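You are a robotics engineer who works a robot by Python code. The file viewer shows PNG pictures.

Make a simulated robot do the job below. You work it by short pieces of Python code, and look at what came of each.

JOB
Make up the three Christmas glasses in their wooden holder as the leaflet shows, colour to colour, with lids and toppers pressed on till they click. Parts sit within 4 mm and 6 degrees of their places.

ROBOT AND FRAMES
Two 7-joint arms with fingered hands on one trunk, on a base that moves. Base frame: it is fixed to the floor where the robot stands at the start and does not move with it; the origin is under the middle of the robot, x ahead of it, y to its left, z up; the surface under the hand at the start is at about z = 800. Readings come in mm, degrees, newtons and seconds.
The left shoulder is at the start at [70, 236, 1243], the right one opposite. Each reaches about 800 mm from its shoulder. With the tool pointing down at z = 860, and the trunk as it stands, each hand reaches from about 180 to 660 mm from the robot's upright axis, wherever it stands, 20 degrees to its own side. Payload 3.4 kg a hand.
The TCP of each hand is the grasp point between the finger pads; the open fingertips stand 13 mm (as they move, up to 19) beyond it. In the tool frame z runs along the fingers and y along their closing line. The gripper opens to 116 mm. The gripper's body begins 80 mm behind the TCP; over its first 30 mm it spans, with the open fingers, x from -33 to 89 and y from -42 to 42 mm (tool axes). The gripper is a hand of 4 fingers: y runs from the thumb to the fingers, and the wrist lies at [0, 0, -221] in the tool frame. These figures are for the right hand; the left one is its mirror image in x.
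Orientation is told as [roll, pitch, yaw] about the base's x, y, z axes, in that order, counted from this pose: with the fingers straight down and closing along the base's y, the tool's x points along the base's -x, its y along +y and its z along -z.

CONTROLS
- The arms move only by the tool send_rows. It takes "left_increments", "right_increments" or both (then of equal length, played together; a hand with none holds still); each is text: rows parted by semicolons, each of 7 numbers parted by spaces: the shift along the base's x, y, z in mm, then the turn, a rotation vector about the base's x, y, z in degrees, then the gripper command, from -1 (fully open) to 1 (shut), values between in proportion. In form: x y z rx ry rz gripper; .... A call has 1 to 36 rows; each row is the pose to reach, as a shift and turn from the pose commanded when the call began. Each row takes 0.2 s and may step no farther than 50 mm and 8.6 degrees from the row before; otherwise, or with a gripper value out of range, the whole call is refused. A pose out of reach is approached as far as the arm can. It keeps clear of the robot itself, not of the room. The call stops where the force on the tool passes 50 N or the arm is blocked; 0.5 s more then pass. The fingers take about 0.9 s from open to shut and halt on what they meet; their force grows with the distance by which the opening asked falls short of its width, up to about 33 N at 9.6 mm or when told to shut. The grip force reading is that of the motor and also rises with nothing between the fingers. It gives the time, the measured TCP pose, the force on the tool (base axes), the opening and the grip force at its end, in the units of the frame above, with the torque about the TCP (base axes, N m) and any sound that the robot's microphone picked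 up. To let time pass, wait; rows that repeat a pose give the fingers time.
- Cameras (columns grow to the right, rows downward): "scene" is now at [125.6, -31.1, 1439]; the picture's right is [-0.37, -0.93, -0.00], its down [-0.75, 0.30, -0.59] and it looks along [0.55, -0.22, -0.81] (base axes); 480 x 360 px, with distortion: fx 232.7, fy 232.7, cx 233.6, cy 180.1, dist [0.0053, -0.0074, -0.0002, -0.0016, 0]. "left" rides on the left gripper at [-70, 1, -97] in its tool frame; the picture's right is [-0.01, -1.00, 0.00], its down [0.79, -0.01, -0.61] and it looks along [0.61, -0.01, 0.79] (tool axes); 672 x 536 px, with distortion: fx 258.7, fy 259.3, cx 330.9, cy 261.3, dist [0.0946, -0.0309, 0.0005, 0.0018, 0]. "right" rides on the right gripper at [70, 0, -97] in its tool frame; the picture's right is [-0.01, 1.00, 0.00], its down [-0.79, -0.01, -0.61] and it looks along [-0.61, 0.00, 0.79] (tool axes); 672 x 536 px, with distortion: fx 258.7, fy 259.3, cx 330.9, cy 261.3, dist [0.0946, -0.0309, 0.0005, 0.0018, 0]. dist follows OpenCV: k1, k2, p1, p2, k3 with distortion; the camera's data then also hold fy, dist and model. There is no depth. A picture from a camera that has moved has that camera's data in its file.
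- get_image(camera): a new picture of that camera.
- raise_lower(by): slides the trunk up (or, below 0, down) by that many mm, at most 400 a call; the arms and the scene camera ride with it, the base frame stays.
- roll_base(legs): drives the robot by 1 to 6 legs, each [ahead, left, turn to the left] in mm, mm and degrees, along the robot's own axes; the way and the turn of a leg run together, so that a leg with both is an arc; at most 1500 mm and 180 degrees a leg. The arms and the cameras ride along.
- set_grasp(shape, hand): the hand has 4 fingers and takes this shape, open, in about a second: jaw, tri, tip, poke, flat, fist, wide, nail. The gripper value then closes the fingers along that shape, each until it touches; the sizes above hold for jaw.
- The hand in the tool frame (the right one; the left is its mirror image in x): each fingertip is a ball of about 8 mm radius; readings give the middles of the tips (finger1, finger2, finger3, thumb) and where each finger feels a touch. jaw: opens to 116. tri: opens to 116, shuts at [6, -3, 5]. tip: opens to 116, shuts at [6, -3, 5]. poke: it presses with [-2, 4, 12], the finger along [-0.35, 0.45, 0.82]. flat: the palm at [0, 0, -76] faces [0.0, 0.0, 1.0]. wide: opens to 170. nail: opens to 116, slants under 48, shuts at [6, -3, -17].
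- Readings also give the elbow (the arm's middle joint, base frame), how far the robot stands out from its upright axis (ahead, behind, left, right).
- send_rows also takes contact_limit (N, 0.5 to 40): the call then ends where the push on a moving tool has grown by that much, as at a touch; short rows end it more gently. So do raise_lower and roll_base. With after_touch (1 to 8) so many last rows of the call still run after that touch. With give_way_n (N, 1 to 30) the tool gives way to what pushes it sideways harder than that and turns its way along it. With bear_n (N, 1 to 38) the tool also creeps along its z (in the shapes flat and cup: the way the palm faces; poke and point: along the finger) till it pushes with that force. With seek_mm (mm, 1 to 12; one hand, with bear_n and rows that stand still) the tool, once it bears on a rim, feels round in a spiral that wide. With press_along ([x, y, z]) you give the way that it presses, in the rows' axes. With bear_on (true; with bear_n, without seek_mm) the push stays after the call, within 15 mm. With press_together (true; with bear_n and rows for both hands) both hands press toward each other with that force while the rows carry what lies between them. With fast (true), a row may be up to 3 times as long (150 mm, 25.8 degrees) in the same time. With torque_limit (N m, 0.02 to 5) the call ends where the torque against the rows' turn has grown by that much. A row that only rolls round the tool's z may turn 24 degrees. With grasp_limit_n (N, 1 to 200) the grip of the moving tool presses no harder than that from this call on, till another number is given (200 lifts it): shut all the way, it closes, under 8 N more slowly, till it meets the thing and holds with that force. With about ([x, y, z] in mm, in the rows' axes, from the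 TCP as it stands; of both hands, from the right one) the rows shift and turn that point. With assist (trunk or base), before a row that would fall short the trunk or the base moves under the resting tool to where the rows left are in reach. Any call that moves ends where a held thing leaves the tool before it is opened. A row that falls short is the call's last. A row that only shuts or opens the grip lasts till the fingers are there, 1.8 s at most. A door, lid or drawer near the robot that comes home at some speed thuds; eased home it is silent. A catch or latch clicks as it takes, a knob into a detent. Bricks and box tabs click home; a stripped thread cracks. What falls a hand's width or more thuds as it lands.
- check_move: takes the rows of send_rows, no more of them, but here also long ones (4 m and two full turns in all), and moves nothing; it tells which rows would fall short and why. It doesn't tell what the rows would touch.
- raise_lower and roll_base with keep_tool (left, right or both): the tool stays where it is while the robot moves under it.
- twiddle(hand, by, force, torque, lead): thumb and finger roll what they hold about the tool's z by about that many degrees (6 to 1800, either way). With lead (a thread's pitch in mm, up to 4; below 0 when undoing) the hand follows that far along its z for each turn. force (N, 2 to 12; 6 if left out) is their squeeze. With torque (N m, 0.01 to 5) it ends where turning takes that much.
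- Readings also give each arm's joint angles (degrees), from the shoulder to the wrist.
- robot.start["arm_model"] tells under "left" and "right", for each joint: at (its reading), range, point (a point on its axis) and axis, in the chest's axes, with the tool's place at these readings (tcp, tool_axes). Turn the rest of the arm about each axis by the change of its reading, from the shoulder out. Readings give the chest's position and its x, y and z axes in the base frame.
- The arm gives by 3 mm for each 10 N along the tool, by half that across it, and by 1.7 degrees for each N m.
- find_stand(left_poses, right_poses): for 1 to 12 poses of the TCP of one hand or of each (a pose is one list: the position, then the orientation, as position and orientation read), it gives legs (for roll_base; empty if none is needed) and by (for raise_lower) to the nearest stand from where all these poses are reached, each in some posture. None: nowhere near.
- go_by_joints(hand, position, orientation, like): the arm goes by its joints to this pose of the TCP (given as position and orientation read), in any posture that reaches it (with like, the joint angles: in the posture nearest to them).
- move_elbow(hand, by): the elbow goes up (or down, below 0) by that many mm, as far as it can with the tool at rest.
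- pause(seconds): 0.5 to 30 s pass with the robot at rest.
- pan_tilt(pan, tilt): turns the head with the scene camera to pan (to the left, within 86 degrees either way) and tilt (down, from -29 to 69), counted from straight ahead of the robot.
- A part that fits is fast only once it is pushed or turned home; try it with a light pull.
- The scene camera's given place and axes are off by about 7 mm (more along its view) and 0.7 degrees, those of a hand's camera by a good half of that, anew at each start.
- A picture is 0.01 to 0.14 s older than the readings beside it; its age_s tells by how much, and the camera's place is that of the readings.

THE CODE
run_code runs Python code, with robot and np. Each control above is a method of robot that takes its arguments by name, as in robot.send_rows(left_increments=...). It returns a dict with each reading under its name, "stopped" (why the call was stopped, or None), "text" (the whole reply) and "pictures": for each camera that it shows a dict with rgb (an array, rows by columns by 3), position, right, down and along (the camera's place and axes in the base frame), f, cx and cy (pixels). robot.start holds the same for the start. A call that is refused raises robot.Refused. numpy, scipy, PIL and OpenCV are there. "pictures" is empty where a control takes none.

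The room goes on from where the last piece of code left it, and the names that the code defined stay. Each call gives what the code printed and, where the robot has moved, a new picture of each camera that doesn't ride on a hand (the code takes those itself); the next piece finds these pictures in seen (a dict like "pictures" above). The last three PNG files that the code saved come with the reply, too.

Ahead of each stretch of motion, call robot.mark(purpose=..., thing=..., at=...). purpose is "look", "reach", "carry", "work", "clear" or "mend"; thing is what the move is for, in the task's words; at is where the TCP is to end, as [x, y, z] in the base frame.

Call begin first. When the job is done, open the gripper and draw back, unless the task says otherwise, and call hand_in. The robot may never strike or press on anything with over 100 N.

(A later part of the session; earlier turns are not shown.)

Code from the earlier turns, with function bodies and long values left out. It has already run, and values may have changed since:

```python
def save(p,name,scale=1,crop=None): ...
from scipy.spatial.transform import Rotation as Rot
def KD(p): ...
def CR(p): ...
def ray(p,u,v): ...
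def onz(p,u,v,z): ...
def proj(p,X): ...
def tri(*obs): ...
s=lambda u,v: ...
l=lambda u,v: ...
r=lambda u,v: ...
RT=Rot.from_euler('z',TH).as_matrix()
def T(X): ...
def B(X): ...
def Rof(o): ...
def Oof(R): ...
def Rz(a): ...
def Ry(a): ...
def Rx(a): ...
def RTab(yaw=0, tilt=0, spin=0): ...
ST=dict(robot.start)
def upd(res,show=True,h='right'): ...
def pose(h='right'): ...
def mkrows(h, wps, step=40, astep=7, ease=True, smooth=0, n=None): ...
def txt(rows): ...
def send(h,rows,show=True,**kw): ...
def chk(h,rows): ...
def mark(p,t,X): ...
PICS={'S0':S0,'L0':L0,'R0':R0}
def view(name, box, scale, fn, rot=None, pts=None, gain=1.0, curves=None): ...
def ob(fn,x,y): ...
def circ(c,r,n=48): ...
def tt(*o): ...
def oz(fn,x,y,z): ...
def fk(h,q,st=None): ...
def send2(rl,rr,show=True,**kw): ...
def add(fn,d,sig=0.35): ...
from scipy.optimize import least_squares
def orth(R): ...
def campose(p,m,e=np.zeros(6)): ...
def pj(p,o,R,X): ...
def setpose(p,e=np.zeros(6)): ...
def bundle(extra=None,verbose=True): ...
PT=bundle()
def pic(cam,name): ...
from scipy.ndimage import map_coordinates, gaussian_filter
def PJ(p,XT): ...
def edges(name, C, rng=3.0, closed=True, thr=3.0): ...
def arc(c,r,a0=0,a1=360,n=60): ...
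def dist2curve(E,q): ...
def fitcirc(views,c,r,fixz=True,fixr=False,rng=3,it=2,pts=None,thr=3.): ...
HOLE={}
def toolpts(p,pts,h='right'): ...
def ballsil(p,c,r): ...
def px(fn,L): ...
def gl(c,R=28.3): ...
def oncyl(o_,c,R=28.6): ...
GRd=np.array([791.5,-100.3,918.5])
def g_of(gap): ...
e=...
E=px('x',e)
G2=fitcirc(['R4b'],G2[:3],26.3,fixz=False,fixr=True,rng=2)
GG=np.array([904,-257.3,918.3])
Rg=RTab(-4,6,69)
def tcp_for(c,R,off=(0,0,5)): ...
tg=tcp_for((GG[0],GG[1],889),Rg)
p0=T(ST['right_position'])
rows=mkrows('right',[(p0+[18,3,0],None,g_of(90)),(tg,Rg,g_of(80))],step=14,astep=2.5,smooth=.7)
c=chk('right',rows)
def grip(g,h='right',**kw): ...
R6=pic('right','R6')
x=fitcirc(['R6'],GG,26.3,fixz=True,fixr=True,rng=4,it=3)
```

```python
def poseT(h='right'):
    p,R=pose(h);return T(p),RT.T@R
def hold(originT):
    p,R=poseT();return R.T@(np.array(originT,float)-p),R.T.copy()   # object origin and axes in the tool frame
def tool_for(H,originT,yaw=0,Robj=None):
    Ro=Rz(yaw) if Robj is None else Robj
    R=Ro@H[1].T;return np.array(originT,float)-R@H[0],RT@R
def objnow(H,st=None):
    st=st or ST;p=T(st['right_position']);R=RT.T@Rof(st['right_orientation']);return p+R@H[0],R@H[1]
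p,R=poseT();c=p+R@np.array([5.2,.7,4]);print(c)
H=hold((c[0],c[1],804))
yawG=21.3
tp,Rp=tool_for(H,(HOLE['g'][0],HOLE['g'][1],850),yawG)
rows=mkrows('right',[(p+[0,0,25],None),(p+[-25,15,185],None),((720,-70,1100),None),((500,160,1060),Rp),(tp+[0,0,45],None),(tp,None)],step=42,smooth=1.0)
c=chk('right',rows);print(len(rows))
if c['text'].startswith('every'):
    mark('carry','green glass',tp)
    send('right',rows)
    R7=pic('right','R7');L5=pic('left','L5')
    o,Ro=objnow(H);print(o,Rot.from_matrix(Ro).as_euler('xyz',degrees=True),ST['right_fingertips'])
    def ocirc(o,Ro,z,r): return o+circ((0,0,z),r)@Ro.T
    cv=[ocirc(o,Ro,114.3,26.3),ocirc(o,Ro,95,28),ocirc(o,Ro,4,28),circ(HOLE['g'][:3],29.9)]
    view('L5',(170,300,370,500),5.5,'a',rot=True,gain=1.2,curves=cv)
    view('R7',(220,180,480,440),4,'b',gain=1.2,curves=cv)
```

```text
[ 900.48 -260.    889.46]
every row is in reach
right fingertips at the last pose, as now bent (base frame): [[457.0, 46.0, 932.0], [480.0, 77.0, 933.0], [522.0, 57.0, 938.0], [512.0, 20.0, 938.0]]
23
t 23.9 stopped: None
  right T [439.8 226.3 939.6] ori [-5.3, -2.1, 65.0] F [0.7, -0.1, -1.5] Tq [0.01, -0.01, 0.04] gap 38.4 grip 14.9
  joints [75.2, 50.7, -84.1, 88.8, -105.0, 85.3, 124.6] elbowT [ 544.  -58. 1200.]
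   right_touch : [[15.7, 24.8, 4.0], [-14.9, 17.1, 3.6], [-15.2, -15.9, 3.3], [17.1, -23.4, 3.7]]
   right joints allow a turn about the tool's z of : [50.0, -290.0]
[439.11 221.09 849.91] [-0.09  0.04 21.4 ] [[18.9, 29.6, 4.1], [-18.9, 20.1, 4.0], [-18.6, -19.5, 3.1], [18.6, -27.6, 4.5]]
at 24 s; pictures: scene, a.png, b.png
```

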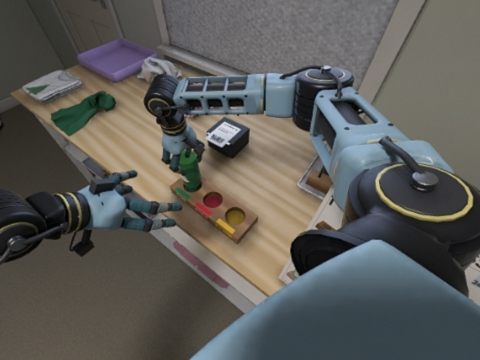

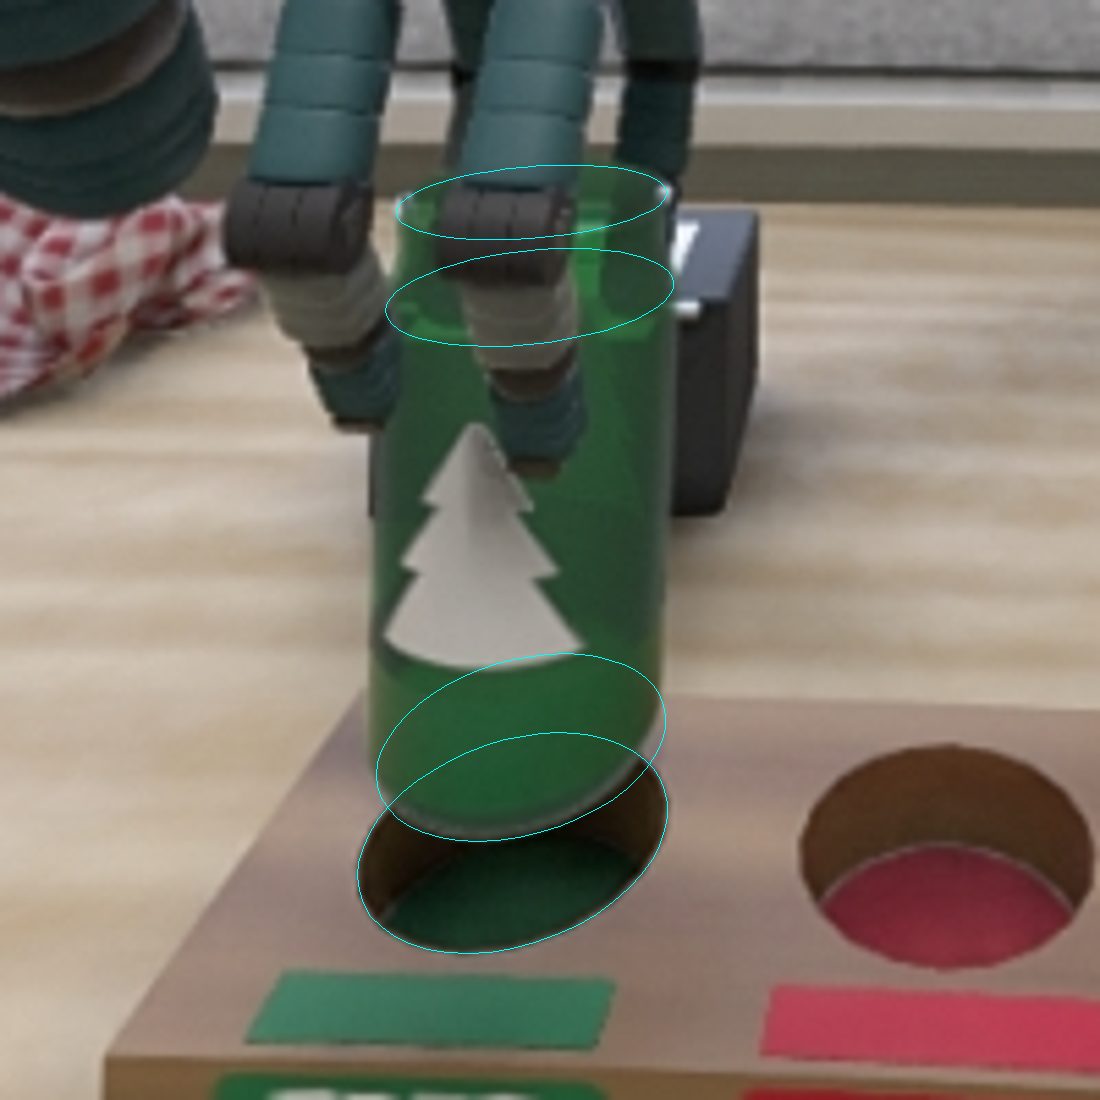

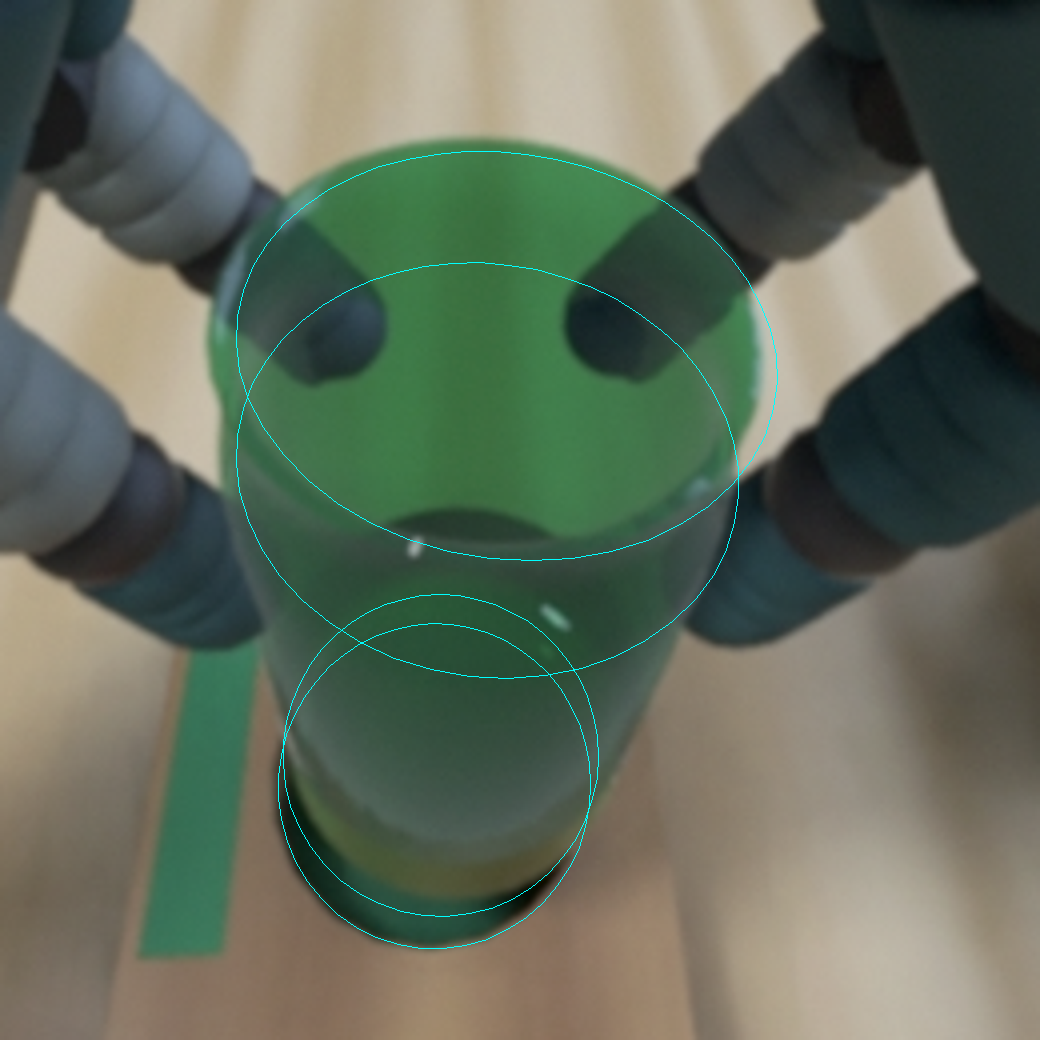

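```python
def snap(name,E,nrm,rng=1.5):
    p=PICS[name];img=gaussian_filter(p['rgb'].astype(float),(.6,.6,0));ss=np.arange(-rng,rng+.01,.1);out=[]
    for q,n in zip(E,nrm):
        t=np.array([-n[1],n[0]]);v=0
        for k in(-1,0,1):
            P=q+k*t+ss[:,None]*n;v=v+np.stack([map_coordinates(img[...,c],[P[:,1],P[:,0]],order=1) for c in range(3)],1)
        g=np.linalg.norm(gaussian_filter(np.gradient(v,axis=0),(3,0),mode='nearest'),axis=1);out.append(q+ss[g.argmax()]*n)
    return np.array(out)
def raysT(name,E):
    r_=[ray(PICS[name],*q) for q in E];return T(r_[0][0]),np.array([T(d) for _,d in r_])
def Rtilt(a,b): return Rot.from_rotvec(np.radians([a,b,0])).as_matrix()
def fitrev(x0,feats,par0,parsig,prior=(20,20,20,10,10)):
    # feats: ('c',(name,E),lambda par:(z,r))  circle ; ('s',(name,E),lambda par:r) cylinder silhouette. residuals in mm
    pre=[raysT(*f[1]) for f in feats];x0=np.r_[x0,par0].astype(float)
    def f(x):
        o=x[:3];R=Rtilt(x[3],x[4]);par=x[5:];out=[]
        for ft,(c,D) in zip(feats,pre):
            if ft[0]=='c':
                z,r=ft[2](par);out.append(dist2curve(ft[1][1],PJ(PICS[ft[1][0]],o+arc((0,0,z),r,n=180)@R.T)))
            elif ft[0]=='p':
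                z=ft[2](par);out.append((PJ(PICS[ft[1][0]],(o+R[:,2]*z)[None])-ft[1][1]).ravel())
            else:
                n=np.cross(D,R[:,2]);n/=np.linalg.norm(n,axis=1)[:,None];out.append((np.abs(n@(o-c))-ft[2](par))*259/np.linalg.norm(o+R[:,2]*40-c))
        out.append((x-x0)/np.r_[prior,parsig]*.4);return np.concatenate(out)
    sol=least_squares(f,x0,loss='soft_l1',f_scale=.5);sd=.4*np.sqrt(np.diag(np.linalg.inv(sol.jac.T@sol.jac)))
    print('fit',sol.x.round(2),'sd',sd.round(2),'rms',np.sqrt(np.mean(sol.fun**2)).round(2));return sol.x
feats=[('s',px('a',[(372,560),(369,650),(368,740),(676,350),(672,450),(668,560),(665,660)]),lambda q:q[0]),
('c',px('a',[(430,830),(490,838),(560,824),(620,793)]),lambda q:(2,q[0]-1)),
('c',px('a',[(397,208),(668,190),(610,167)]),lambda q:(q[2],q[1])),
('c',px('b',[(208,340),(225,268),(280,197),(380,148),(470,137),(580,152),(660,188),(760,370),(750,420)]),lambda q:(q[2],q[1])),
('s',px('b',[(225,490),(265,640),(290,720),(725,530),(685,630),(640,735),(605,800)]),lambda q:q[0])]
x=fitrev(np.r_[o,0,0],feats,[28.3,26.3,114.3],[1,1,2])
og=x[:3];Rg_=Rtilt(x[3],x[4])
cv=[ocirc(og,Rg_,x[7],x[6]),ocirc(og,Rg_,92,x[5]),ocirc(og,Rg_,2,x[5]-1),circ(HOLE['g'][:3],29.9)]
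cc=og+Rg_[:,2]*82
print('decal',oncyl(ob('a',477,423),cc),oncyl(ob('a',384,634),og+Rg_[:,2]*35),oncyl(ob('a',587,646),og+Rg_[:,2]*35))
p,R=poseT();print('axis in tool at the tips',R.T@(og+Rg_[:,2]*86-p),R.T@Rg_[:,2])
view('L5',(170,300,370,500),5.5,'a',rot=True,gain=1.2,curves=cv+[ballsil(L5,c,8) for c in toolpts(R7,ST['right_fingertips'])])
view('R7',(220,180,480,440),4,'b',gain=1.2,curves=cv+[ballsil(R7,c,8) for c in toolpts(R7,ST['right_fingertips'])])
```

```text
fit [442.73 223.49 850.73   1.41  -3.04  28.47  26.25 115.58] sd [0.37 0.41 0.36 0.28 0.21 0.15 0.13 0.47] rms 0.48
decal (np.float64(176.7), np.float64(931.3)) (np.float64(133.1), np.float64(885.8)) (np.float64(219.9), np.float64(884.7))
axis in tool at the tips [5.09 1.54 2.7 ] [-0.01 -0.04 -1.  ]
at 24 s; pictures: a.png, b.png
```

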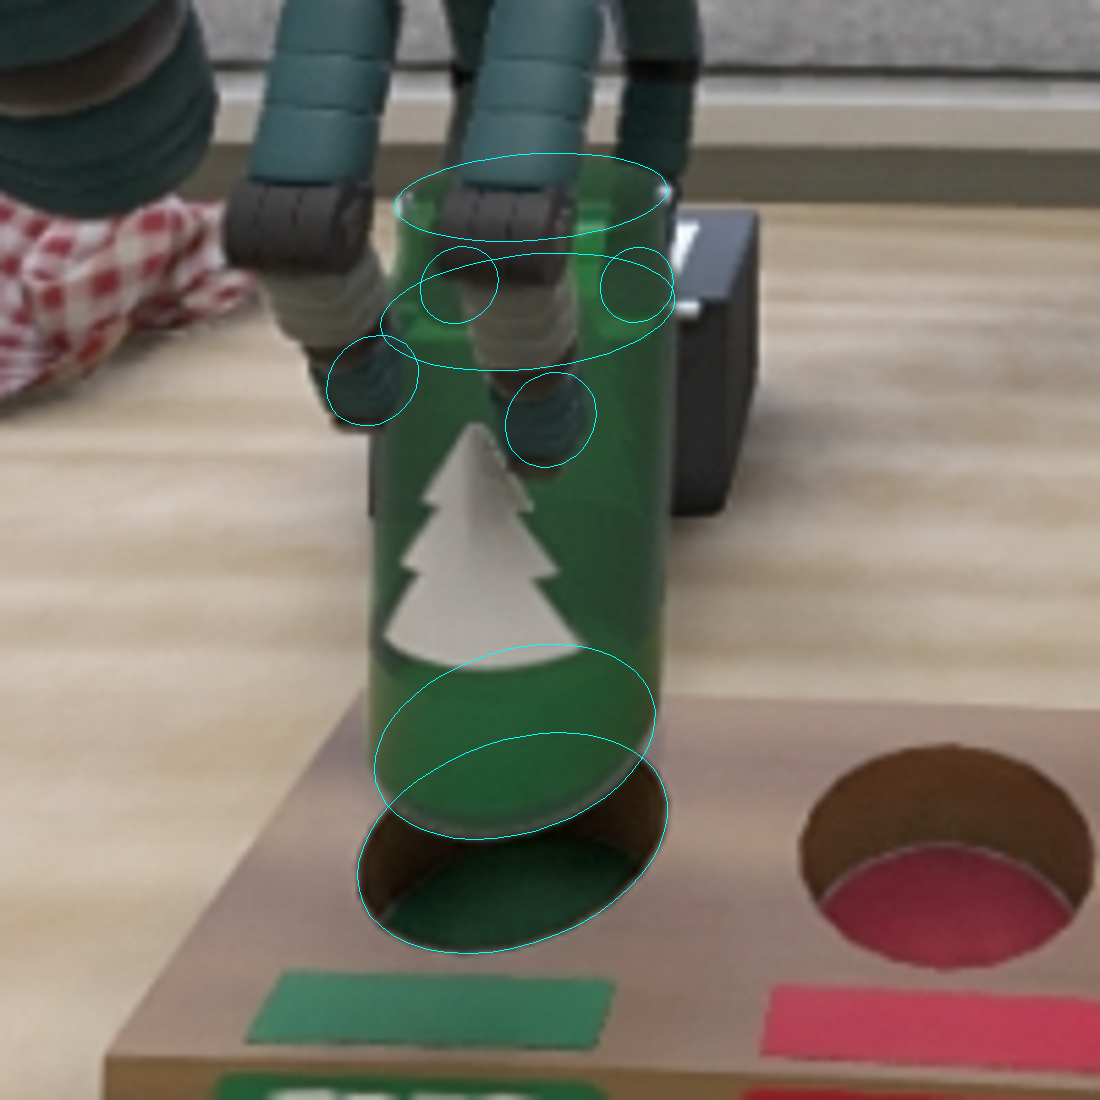

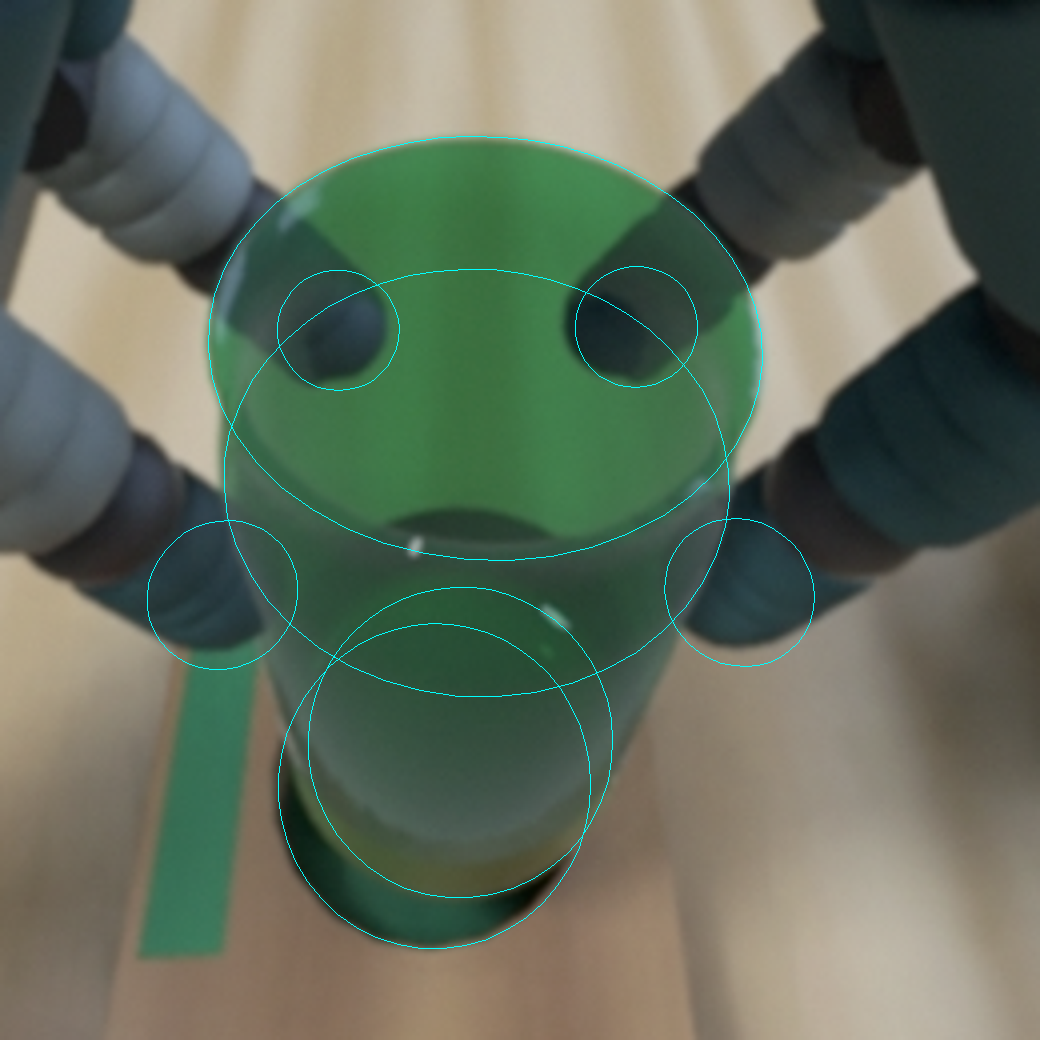

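```python
def hold2(o,Ro):
    p,R=poseT();return R.T@(np.array(o,float)-p),R.T@Ro
H=hold2(og,Rg_)
hx,hy=HOLE['g'][:2]
t1,Rp=tool_for(H,(hx,hy,841),1.2);t2,_=tool_for(H,(hx,hy,811),1.2)
rows=mkrows('right',[(t1,Rp),(t2,None)],step=5,astep=1.5,ease=False)
mark('carry','green glass',t2)
send('right',rows,contact_limit=5)
o,Ro=objnow(H);print(o,Rot.from_matrix(Ro).as_euler('xyz',degrees=True))
L6=pic('left','L6');R8=pic('right','R8')
cv=[ocirc(o,Ro,115,26.3),ocirc(o,Ro,92,28.5),ocirc(o,Ro,22,28.5),circ(HOLE['g'][:3],29.9)]
view('L6',(170,320,370,500),5.5,'a',rot=True,gain=1.2,curves=cv)
```

```text
t 26.5 stopped: stopped in row 9 (right hand): the force on the tool changed by as much as was asked; the commanded pose now lies on the row's line, as far along as the tool got
  right T [440.7 227.3 902.7] ori [-2.6, -0.5, 66.3] F [0.2, -0.2, 0.7] Tq [-0.02, -0.02, 0.04] gap 38.8 grip 15.0
  joints [71.5, 48.7, -84.4, 83.3, -103.9, 81.0, 120.1] elbowT [ 543.  -53. 1184.]
   right_touch : [[15.7, 25.1, 4.6], [-14.7, 16.5, 4.0], [-15.1, -15.9, 2.9], [17.1, -24.2, 3.8]]
   right joints allow a turn about the tool's z of : [50.0, -290.0]
   stopped in row 9 (right hand) : the force on the tool changed by as much as was asked; the commanded pose now lies on the row's line, as far along as the tool got
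[439.42 222.24 813.89] [-0.01 -0.25  1.36]
at 27 s; pictures: scene, a.png
```

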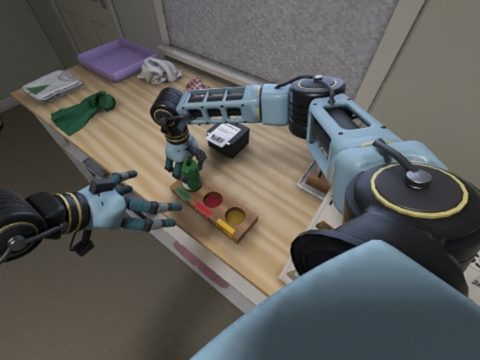

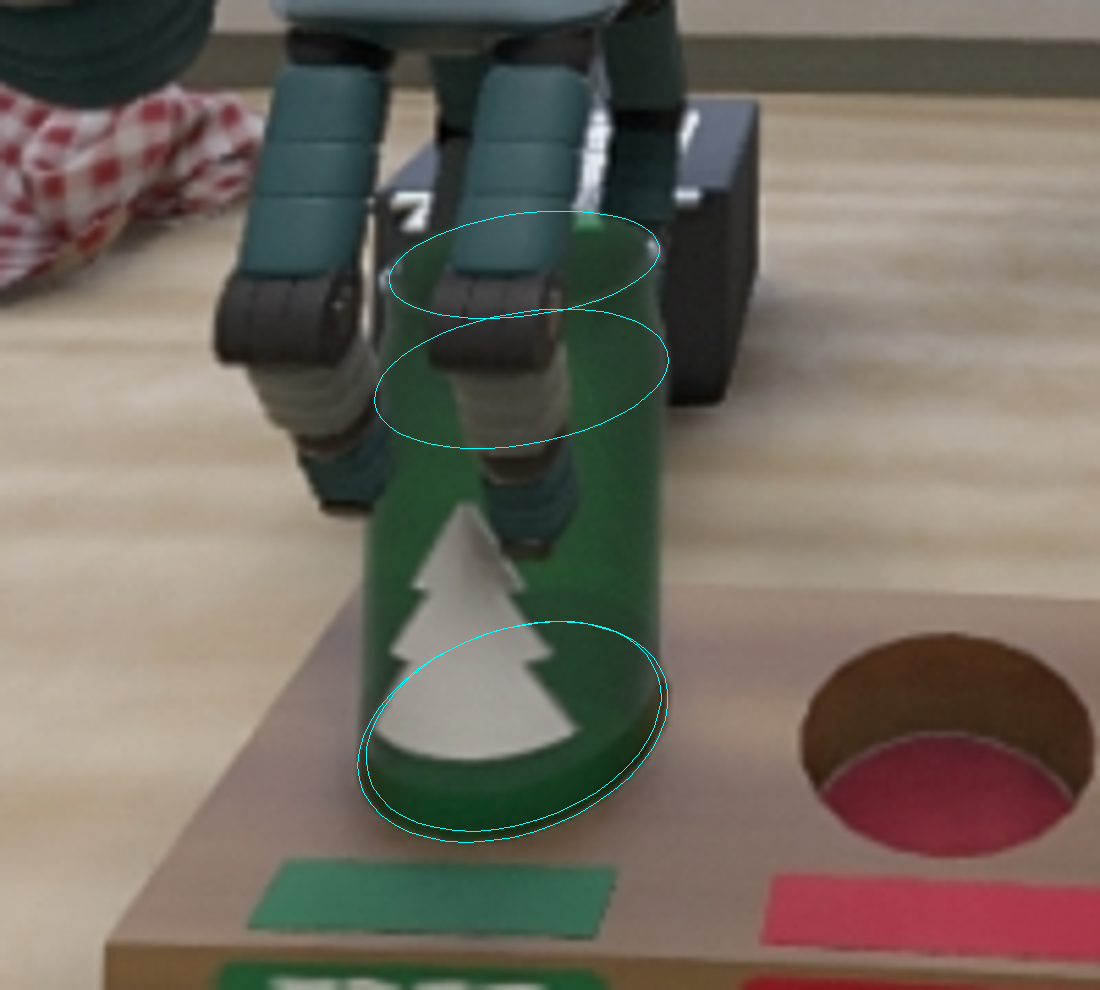

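```python
for n,p_ in PICS.items():
    if p_['cam']=='right' and 'st' in p_:
        Rt=Rof(p_['st']['right_orientation']);print(n,Rt.T@(p_['raw'][0]-np.array(p_['st']['right_position'])),Rot.from_matrix(Rt.T@orth(p_['raw'][1])).as_euler('xyz',degrees=True))
p,R=poseT()
mark('clear','green glass',p+[0,0,70])
grip(g_of(72),show=False)
rows=mkrows('right',[(p+[0,0,60],None,None),((520,150,1030),RTab(105),g_of(84)),((740,-50,1030),RTab(160)),((791.5,-100.3,985),RTab(170))],step=42,smooth=.8)
c=chk('right',rows);print(len(rows))
if c['text'].startswith('every'):
    mark('reach','red glass',(791.5,-100.3,985))
    send('right',rows)
    R9=pic('right','R9');L7=pic('left','L7')
    x=fitcirc([('R9',70,270)],GRd,26.3,fixz=True,fixr=True,rng=4,it=3)
    view('R9',None,2,'a',gain=1.2,curves=gl(x))
    view('L7',(170,290,620,500),3,'b',rot=True,gain=1.2,curves=gl(x))
```

```text
R1 [ 70.88   0.62 -99.13] [-37.33   0.1   90.67]
R2 [ 71.11   0.66 -99.75] [-37.39  -0.01  90.55]
R3 [ 68.79  -0.53 -97.96] [-37.19  -0.04  90.6 ]
R4 [ 70.77   0.88 -99.31] [-37.19  -0.05  90.46]
R4b [ 70.77   0.88 -99.31] [-37.19  -0.05  90.46]
R5 [ 70.29  -0.34 -99.07] [-37.43   0.1   90.54]
R6 [ 70.78  -0.03 -98.51] [-37.3   -0.05  90.49]
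R7 [ 71.11   0.27 -99.12] [-37.37   0.    90.32]
R8 [ 69.59   1.23 -99.97] [-37.42  -0.09  90.41]
every row is in reach
right fingertips at the last pose, as now bent (base frame): [[693.0, -431.0, 981.0], [662.0, -410.0, 981.0], [707.0, -335.0, 981.0], [740.0, -355.0, 980.0]]
16
t 31.4 stopped: None
  right T [ 791.4 -100.2  984.3] ori [0.3, 0.0, 148.7] F [0.5, 0.0, 0.1] Tq [0.02, -0.02, 0.0] gap 84.6 grip 0.0
  joints [75.0, 110.5, -87.6, 81.2, -83.1, 79.4, -27.4] elbowT [ 584. -322. 1260.]
   right joints allow a turn about the tool's z of : [200.0, -140.0]
circle [ 790.29 -100.57  918.5    26.3 ] n [26] med 0.16
at 31 s; pictures: scene, a.png, b.png
```

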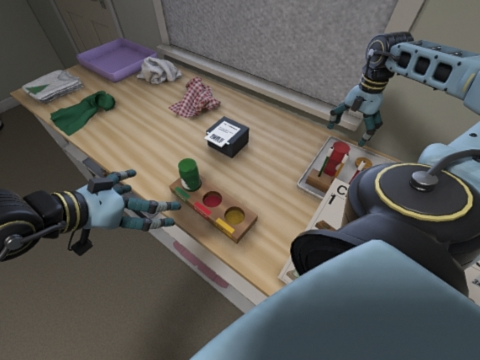

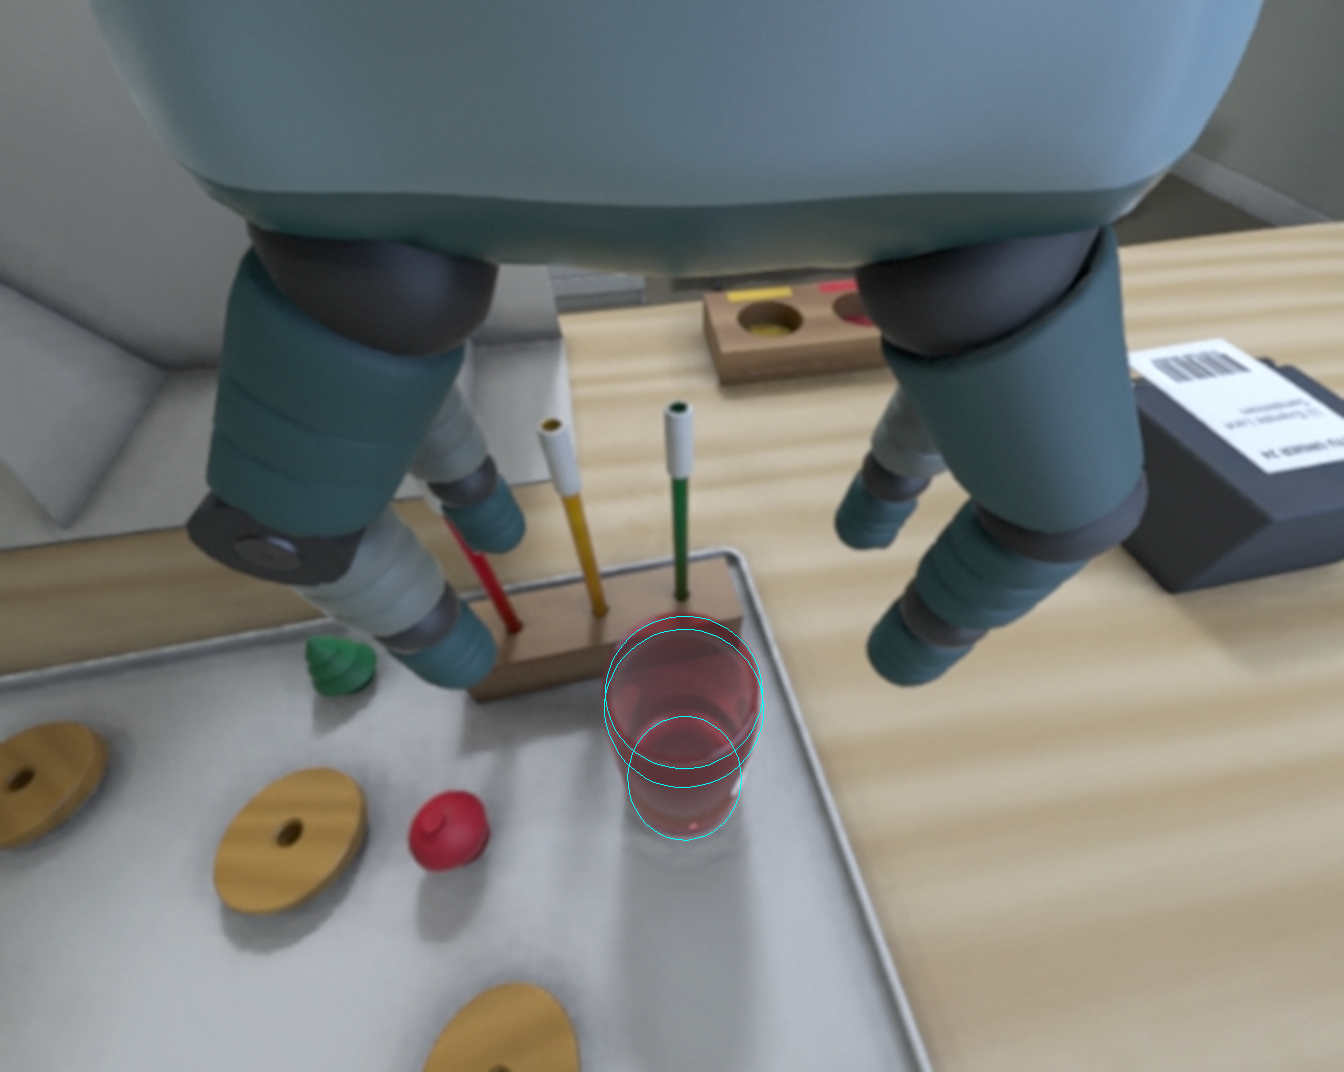

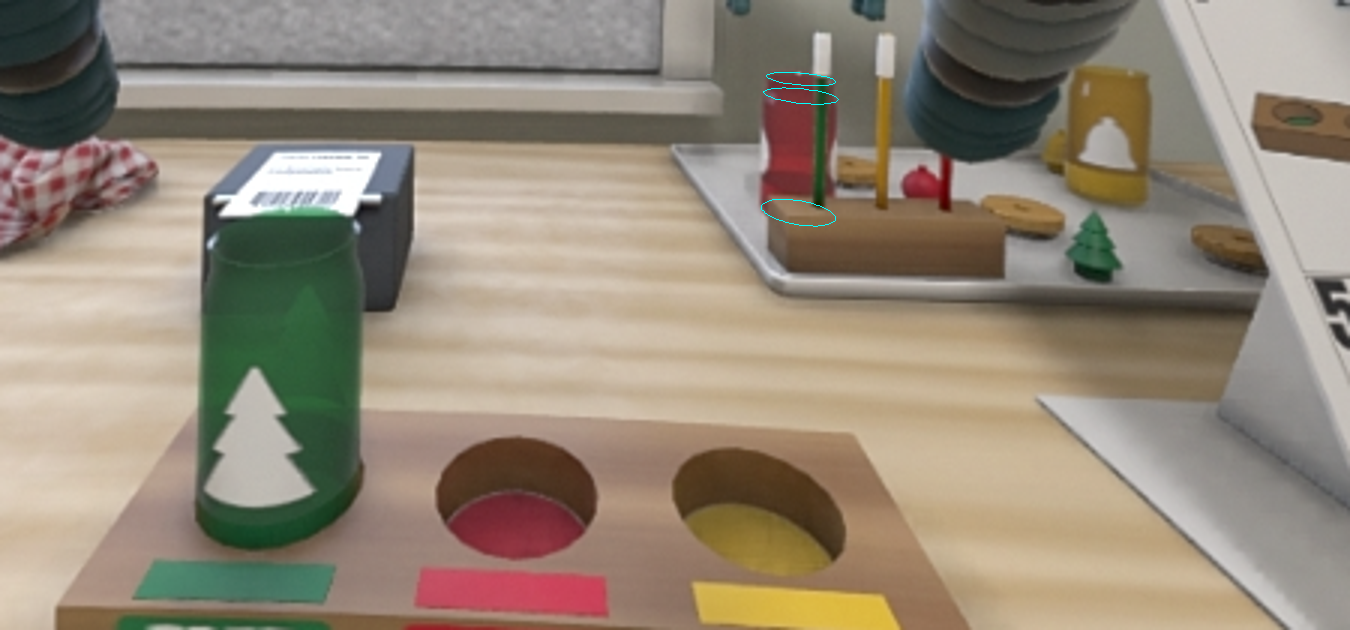

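```python
view('R9',(230,130,460,340),5.5,'a',gain=1.2)
view('R9',(0,300,300,536),4.5,'b',gain=1.2)
view('R4b',(0,170,345,490),4,'c',gain=1.2)
```

```text
at 31 s; pictures: a.png, b.png, c.png
```

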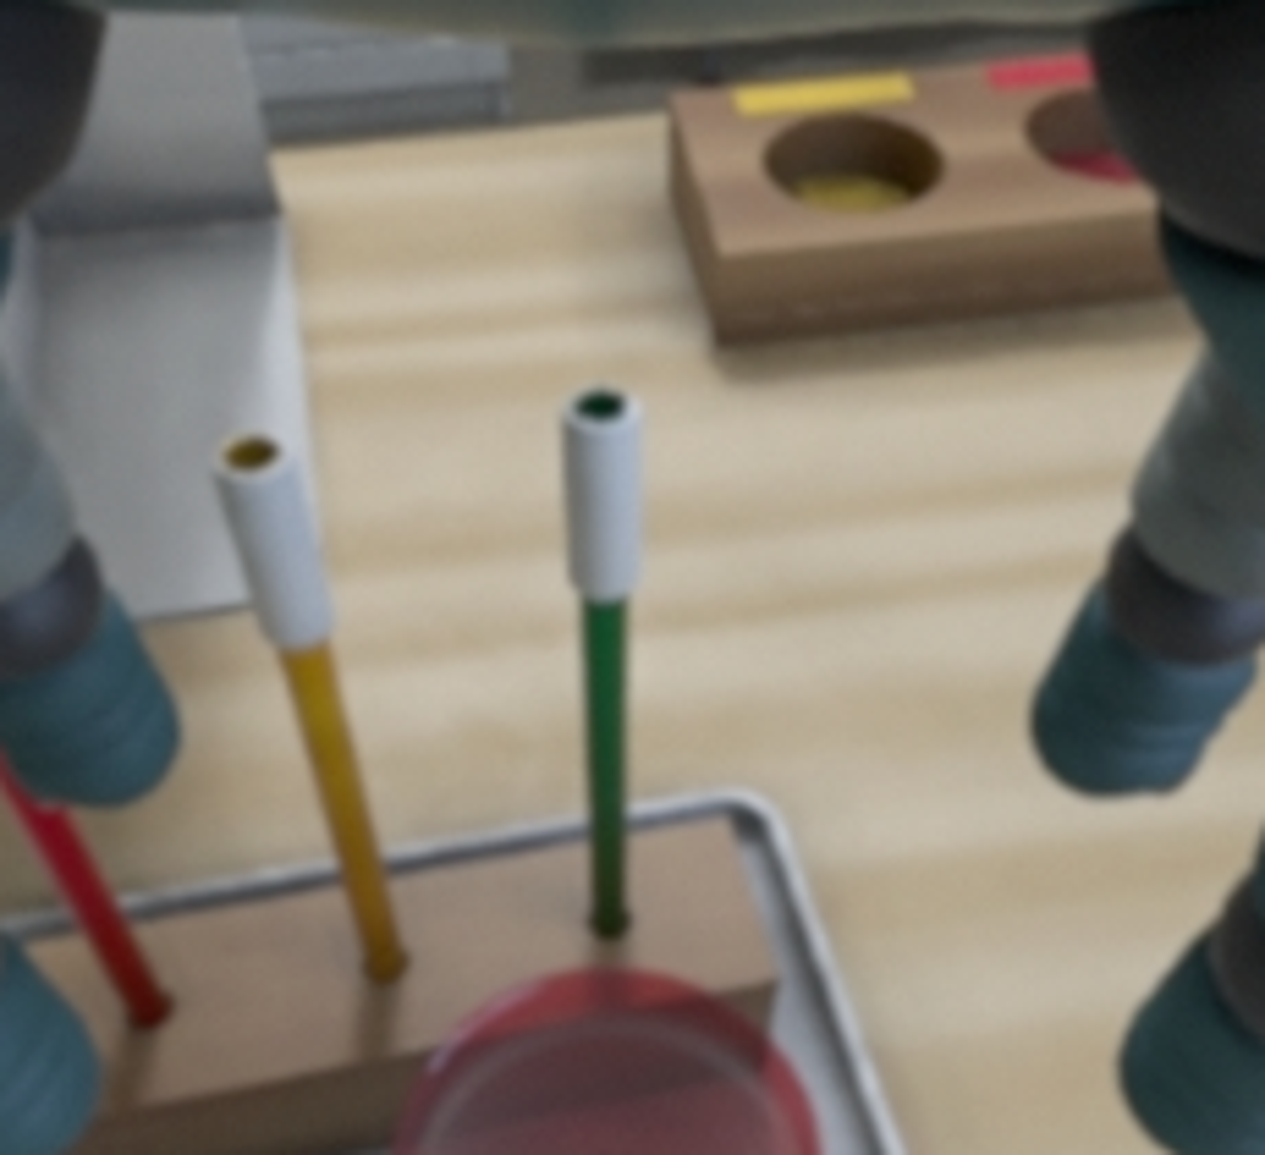

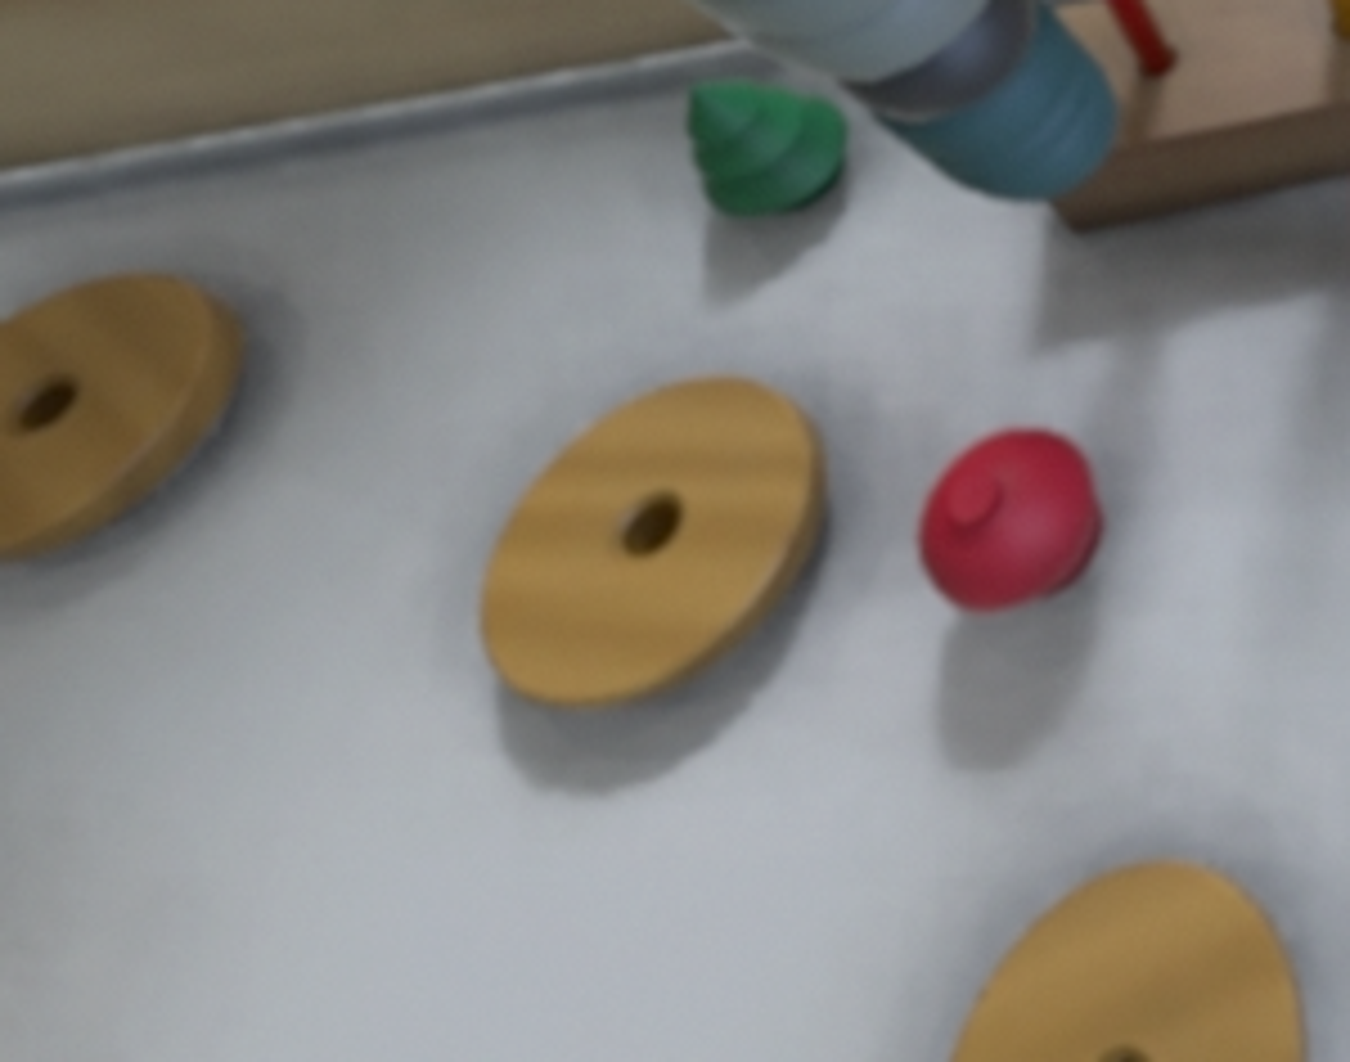

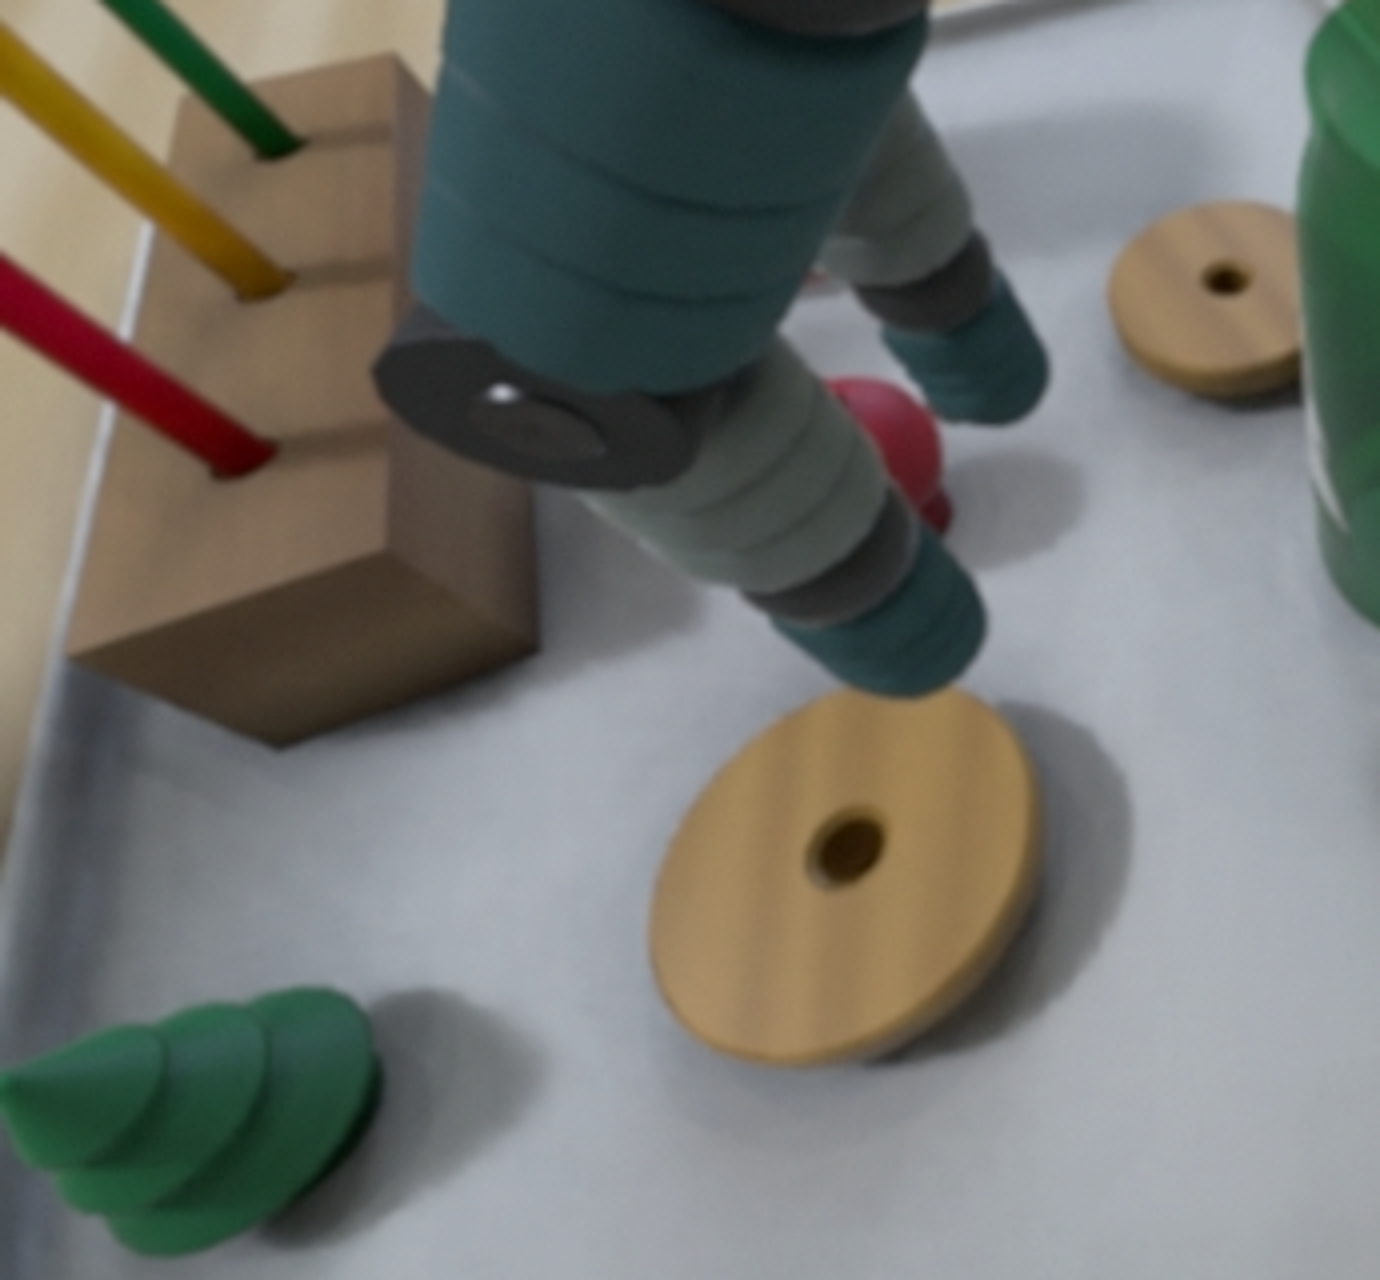

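```python
add('a',dict(sgt=(601,406),syt=(252,453),sgb=(608,921),syb=(385,963),srb=(149,1008),hBR=(719,254),hFR=(670,96),yFR=(733,90),yBR=(739,114),yFL=(909,75),yBL=(916,98),stBLt=(776,981)),.4)
add('b',dict(lidC=(46,404),lidB=(649,522),baub=(971,498),tree=(694,92),stBRb=(1080,231)),.45)
add('c',dict(sgb=(279,146),syb=(264,284),srb=(242,457),stFRt=(68,659),stBRt=(388,550),stFRb=(278,750),stBRb=(541,649),stBLt=(394,53),stFLt=(180,101),lidB=(846,846),lidA=(1225,277),tree=(2,1080)),.45)
PT=bundle()
for k in ('lidA','lidB','lidC','baub','tree','sgt','syt','srt','sgb','syb','srb','stFRb','stBRb','stFRt','stBRt','hFL','hFR','hBL','hBR'): print(k,PT[k].round(1))
ZH=np.mean([PT[k][2] for k in ('hFL','hFR','hBL','hBR','rFL','rBR')])
for k in 'gry': HOLE[k]=fitcirc(['L0','L3']+(['R2'] if k!='y' else ['L2']),np.r_[HOLE[k][:2],ZH],29.9,rng=3,it=2)
x=fitcirc([('R9',110,230),('R1',-60,110),('S4',-60,110)],GRd,26.3,fixz=False,fixr=True,rng=3,it=3)
view('R9',(280,290,400,430),8,'a',gain=1.2,curves=gl(x))
for n in ('R6','R7'):
    print(n);y=fitcirc([(n,-20,160)],np.r_[(901,-259.5,919) if n=='R6' else (436.6,220.6,966)],26.3,fixz=False,fixr=True,rng=3,it=3)
    st=PICS[n]['st'];print(Rof(st['right_orientation']).T@(B(y[:3])-st['right_position']))
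```

```text
left [ 0.34  0.11 -5.06 -0.19 -0.18 -0.24] [0.68 1.43 0.97 0.13 0.1  0.09]
right [ 0.08  1.12 -3.91  0.01  0.21  0.03] [0.63 1.2  1.25 0.09 0.09 0.1 ]
scene [ 1.95  2.23 10.41 -0.12  0.04  0.01] [2.67 2.97 1.92 0.24 0.22 0.15]
L0 [ 0.07  0.17  0.04 -0.05  0.02  0.05] rms 0.25 []
L2 [ 0.24  0.12 -0.11  0.05 -0.04 -0.01] rms 0.33 []
L3 [-0.31 -0.29 -0.03 -0.02  0.01 -0.06] rms 0.21 []
R0 [ 0.2  -0.18 -0.    0.07  0.04 -0.07] rms 0.2 []
R1 [-0.24 -0.1   0.06  0.01 -0.03 -0.07] rms 0.41 [('stFLt', array([ 0.1, -1.1]))]
R2 [-0.01  0.4   0.16 -0.16 -0.02  0.05] rms 0.29 []
R3 [ 0.1   0.04 -0.69  0.04  0.06  0.02] rms 0.26 []
R4b [ 0.13 -0.09  0.69  0.01 -0.08  0.03] rms 0.19 []
R9 [-0.19 -0.02 -0.31  0.    0.05  0.04] rms 0.29 []
S1 [ 0.04  0.12  0.01 -0.05  0.01 -0.01] rms 0.22 []
S4 [-0.03 -0.09  0.04  0.04 -0.01  0.01] rms 0.19 []
lidA [ 881.9 -184.1  821.5]
lidB [ 784.  -276.   821.1]
lidC [ 736.1 -401.1  820.1]
baub [ 799.2 -206.5  845.9]
tree [ 703.9 -272.9  848.9]
sgt [710.4 -86.9 968.5]
syt [ 711.6 -131.9  968.4]
srt [ 713.1 -176.7  968.6]
sgb [710.  -86.7 842.9]
syb [ 711.3 -131.6  842.8]
srb [ 712.6 -176.7  842.9]
stFRb [ 694.5 -207.2  804.1]
stBRb [ 733.2 -204.7  802.3]
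stFRt [ 694.7 -207.9  842.6]
stBRt [ 733.6 -206.2  842. ]
hFL [389.7 275.9 834.8]
hFR [378.4  -3.7 834.7]
hBL [485.  271.6 835. ]
hBR [474.2  -8.1 834.8]
circle [439.5  222.01 834.84  29.87] n [55, 60, 57] med 0.11
circle [435.82 133.8  834.84  29.84] n [60, 60, 60] med 0.11
circle [432.24  45.67 834.83  29.97] n [60, 60, 60] med 0.11
circle [ 790.29 -101.69  918.52   26.3 ] n [49, 60, 60] med 0.14
R6
circle [ 899.07 -263.23  920.92   26.3 ] n [59] med 0.21
[  7.51  -2.31 -27.43]
R7
circle [439.52 223.9  962.39  26.3 ] n [52] med 0.3
[  1.54  -2.02 -22.77]
at 31 s; pictures: a.png
```

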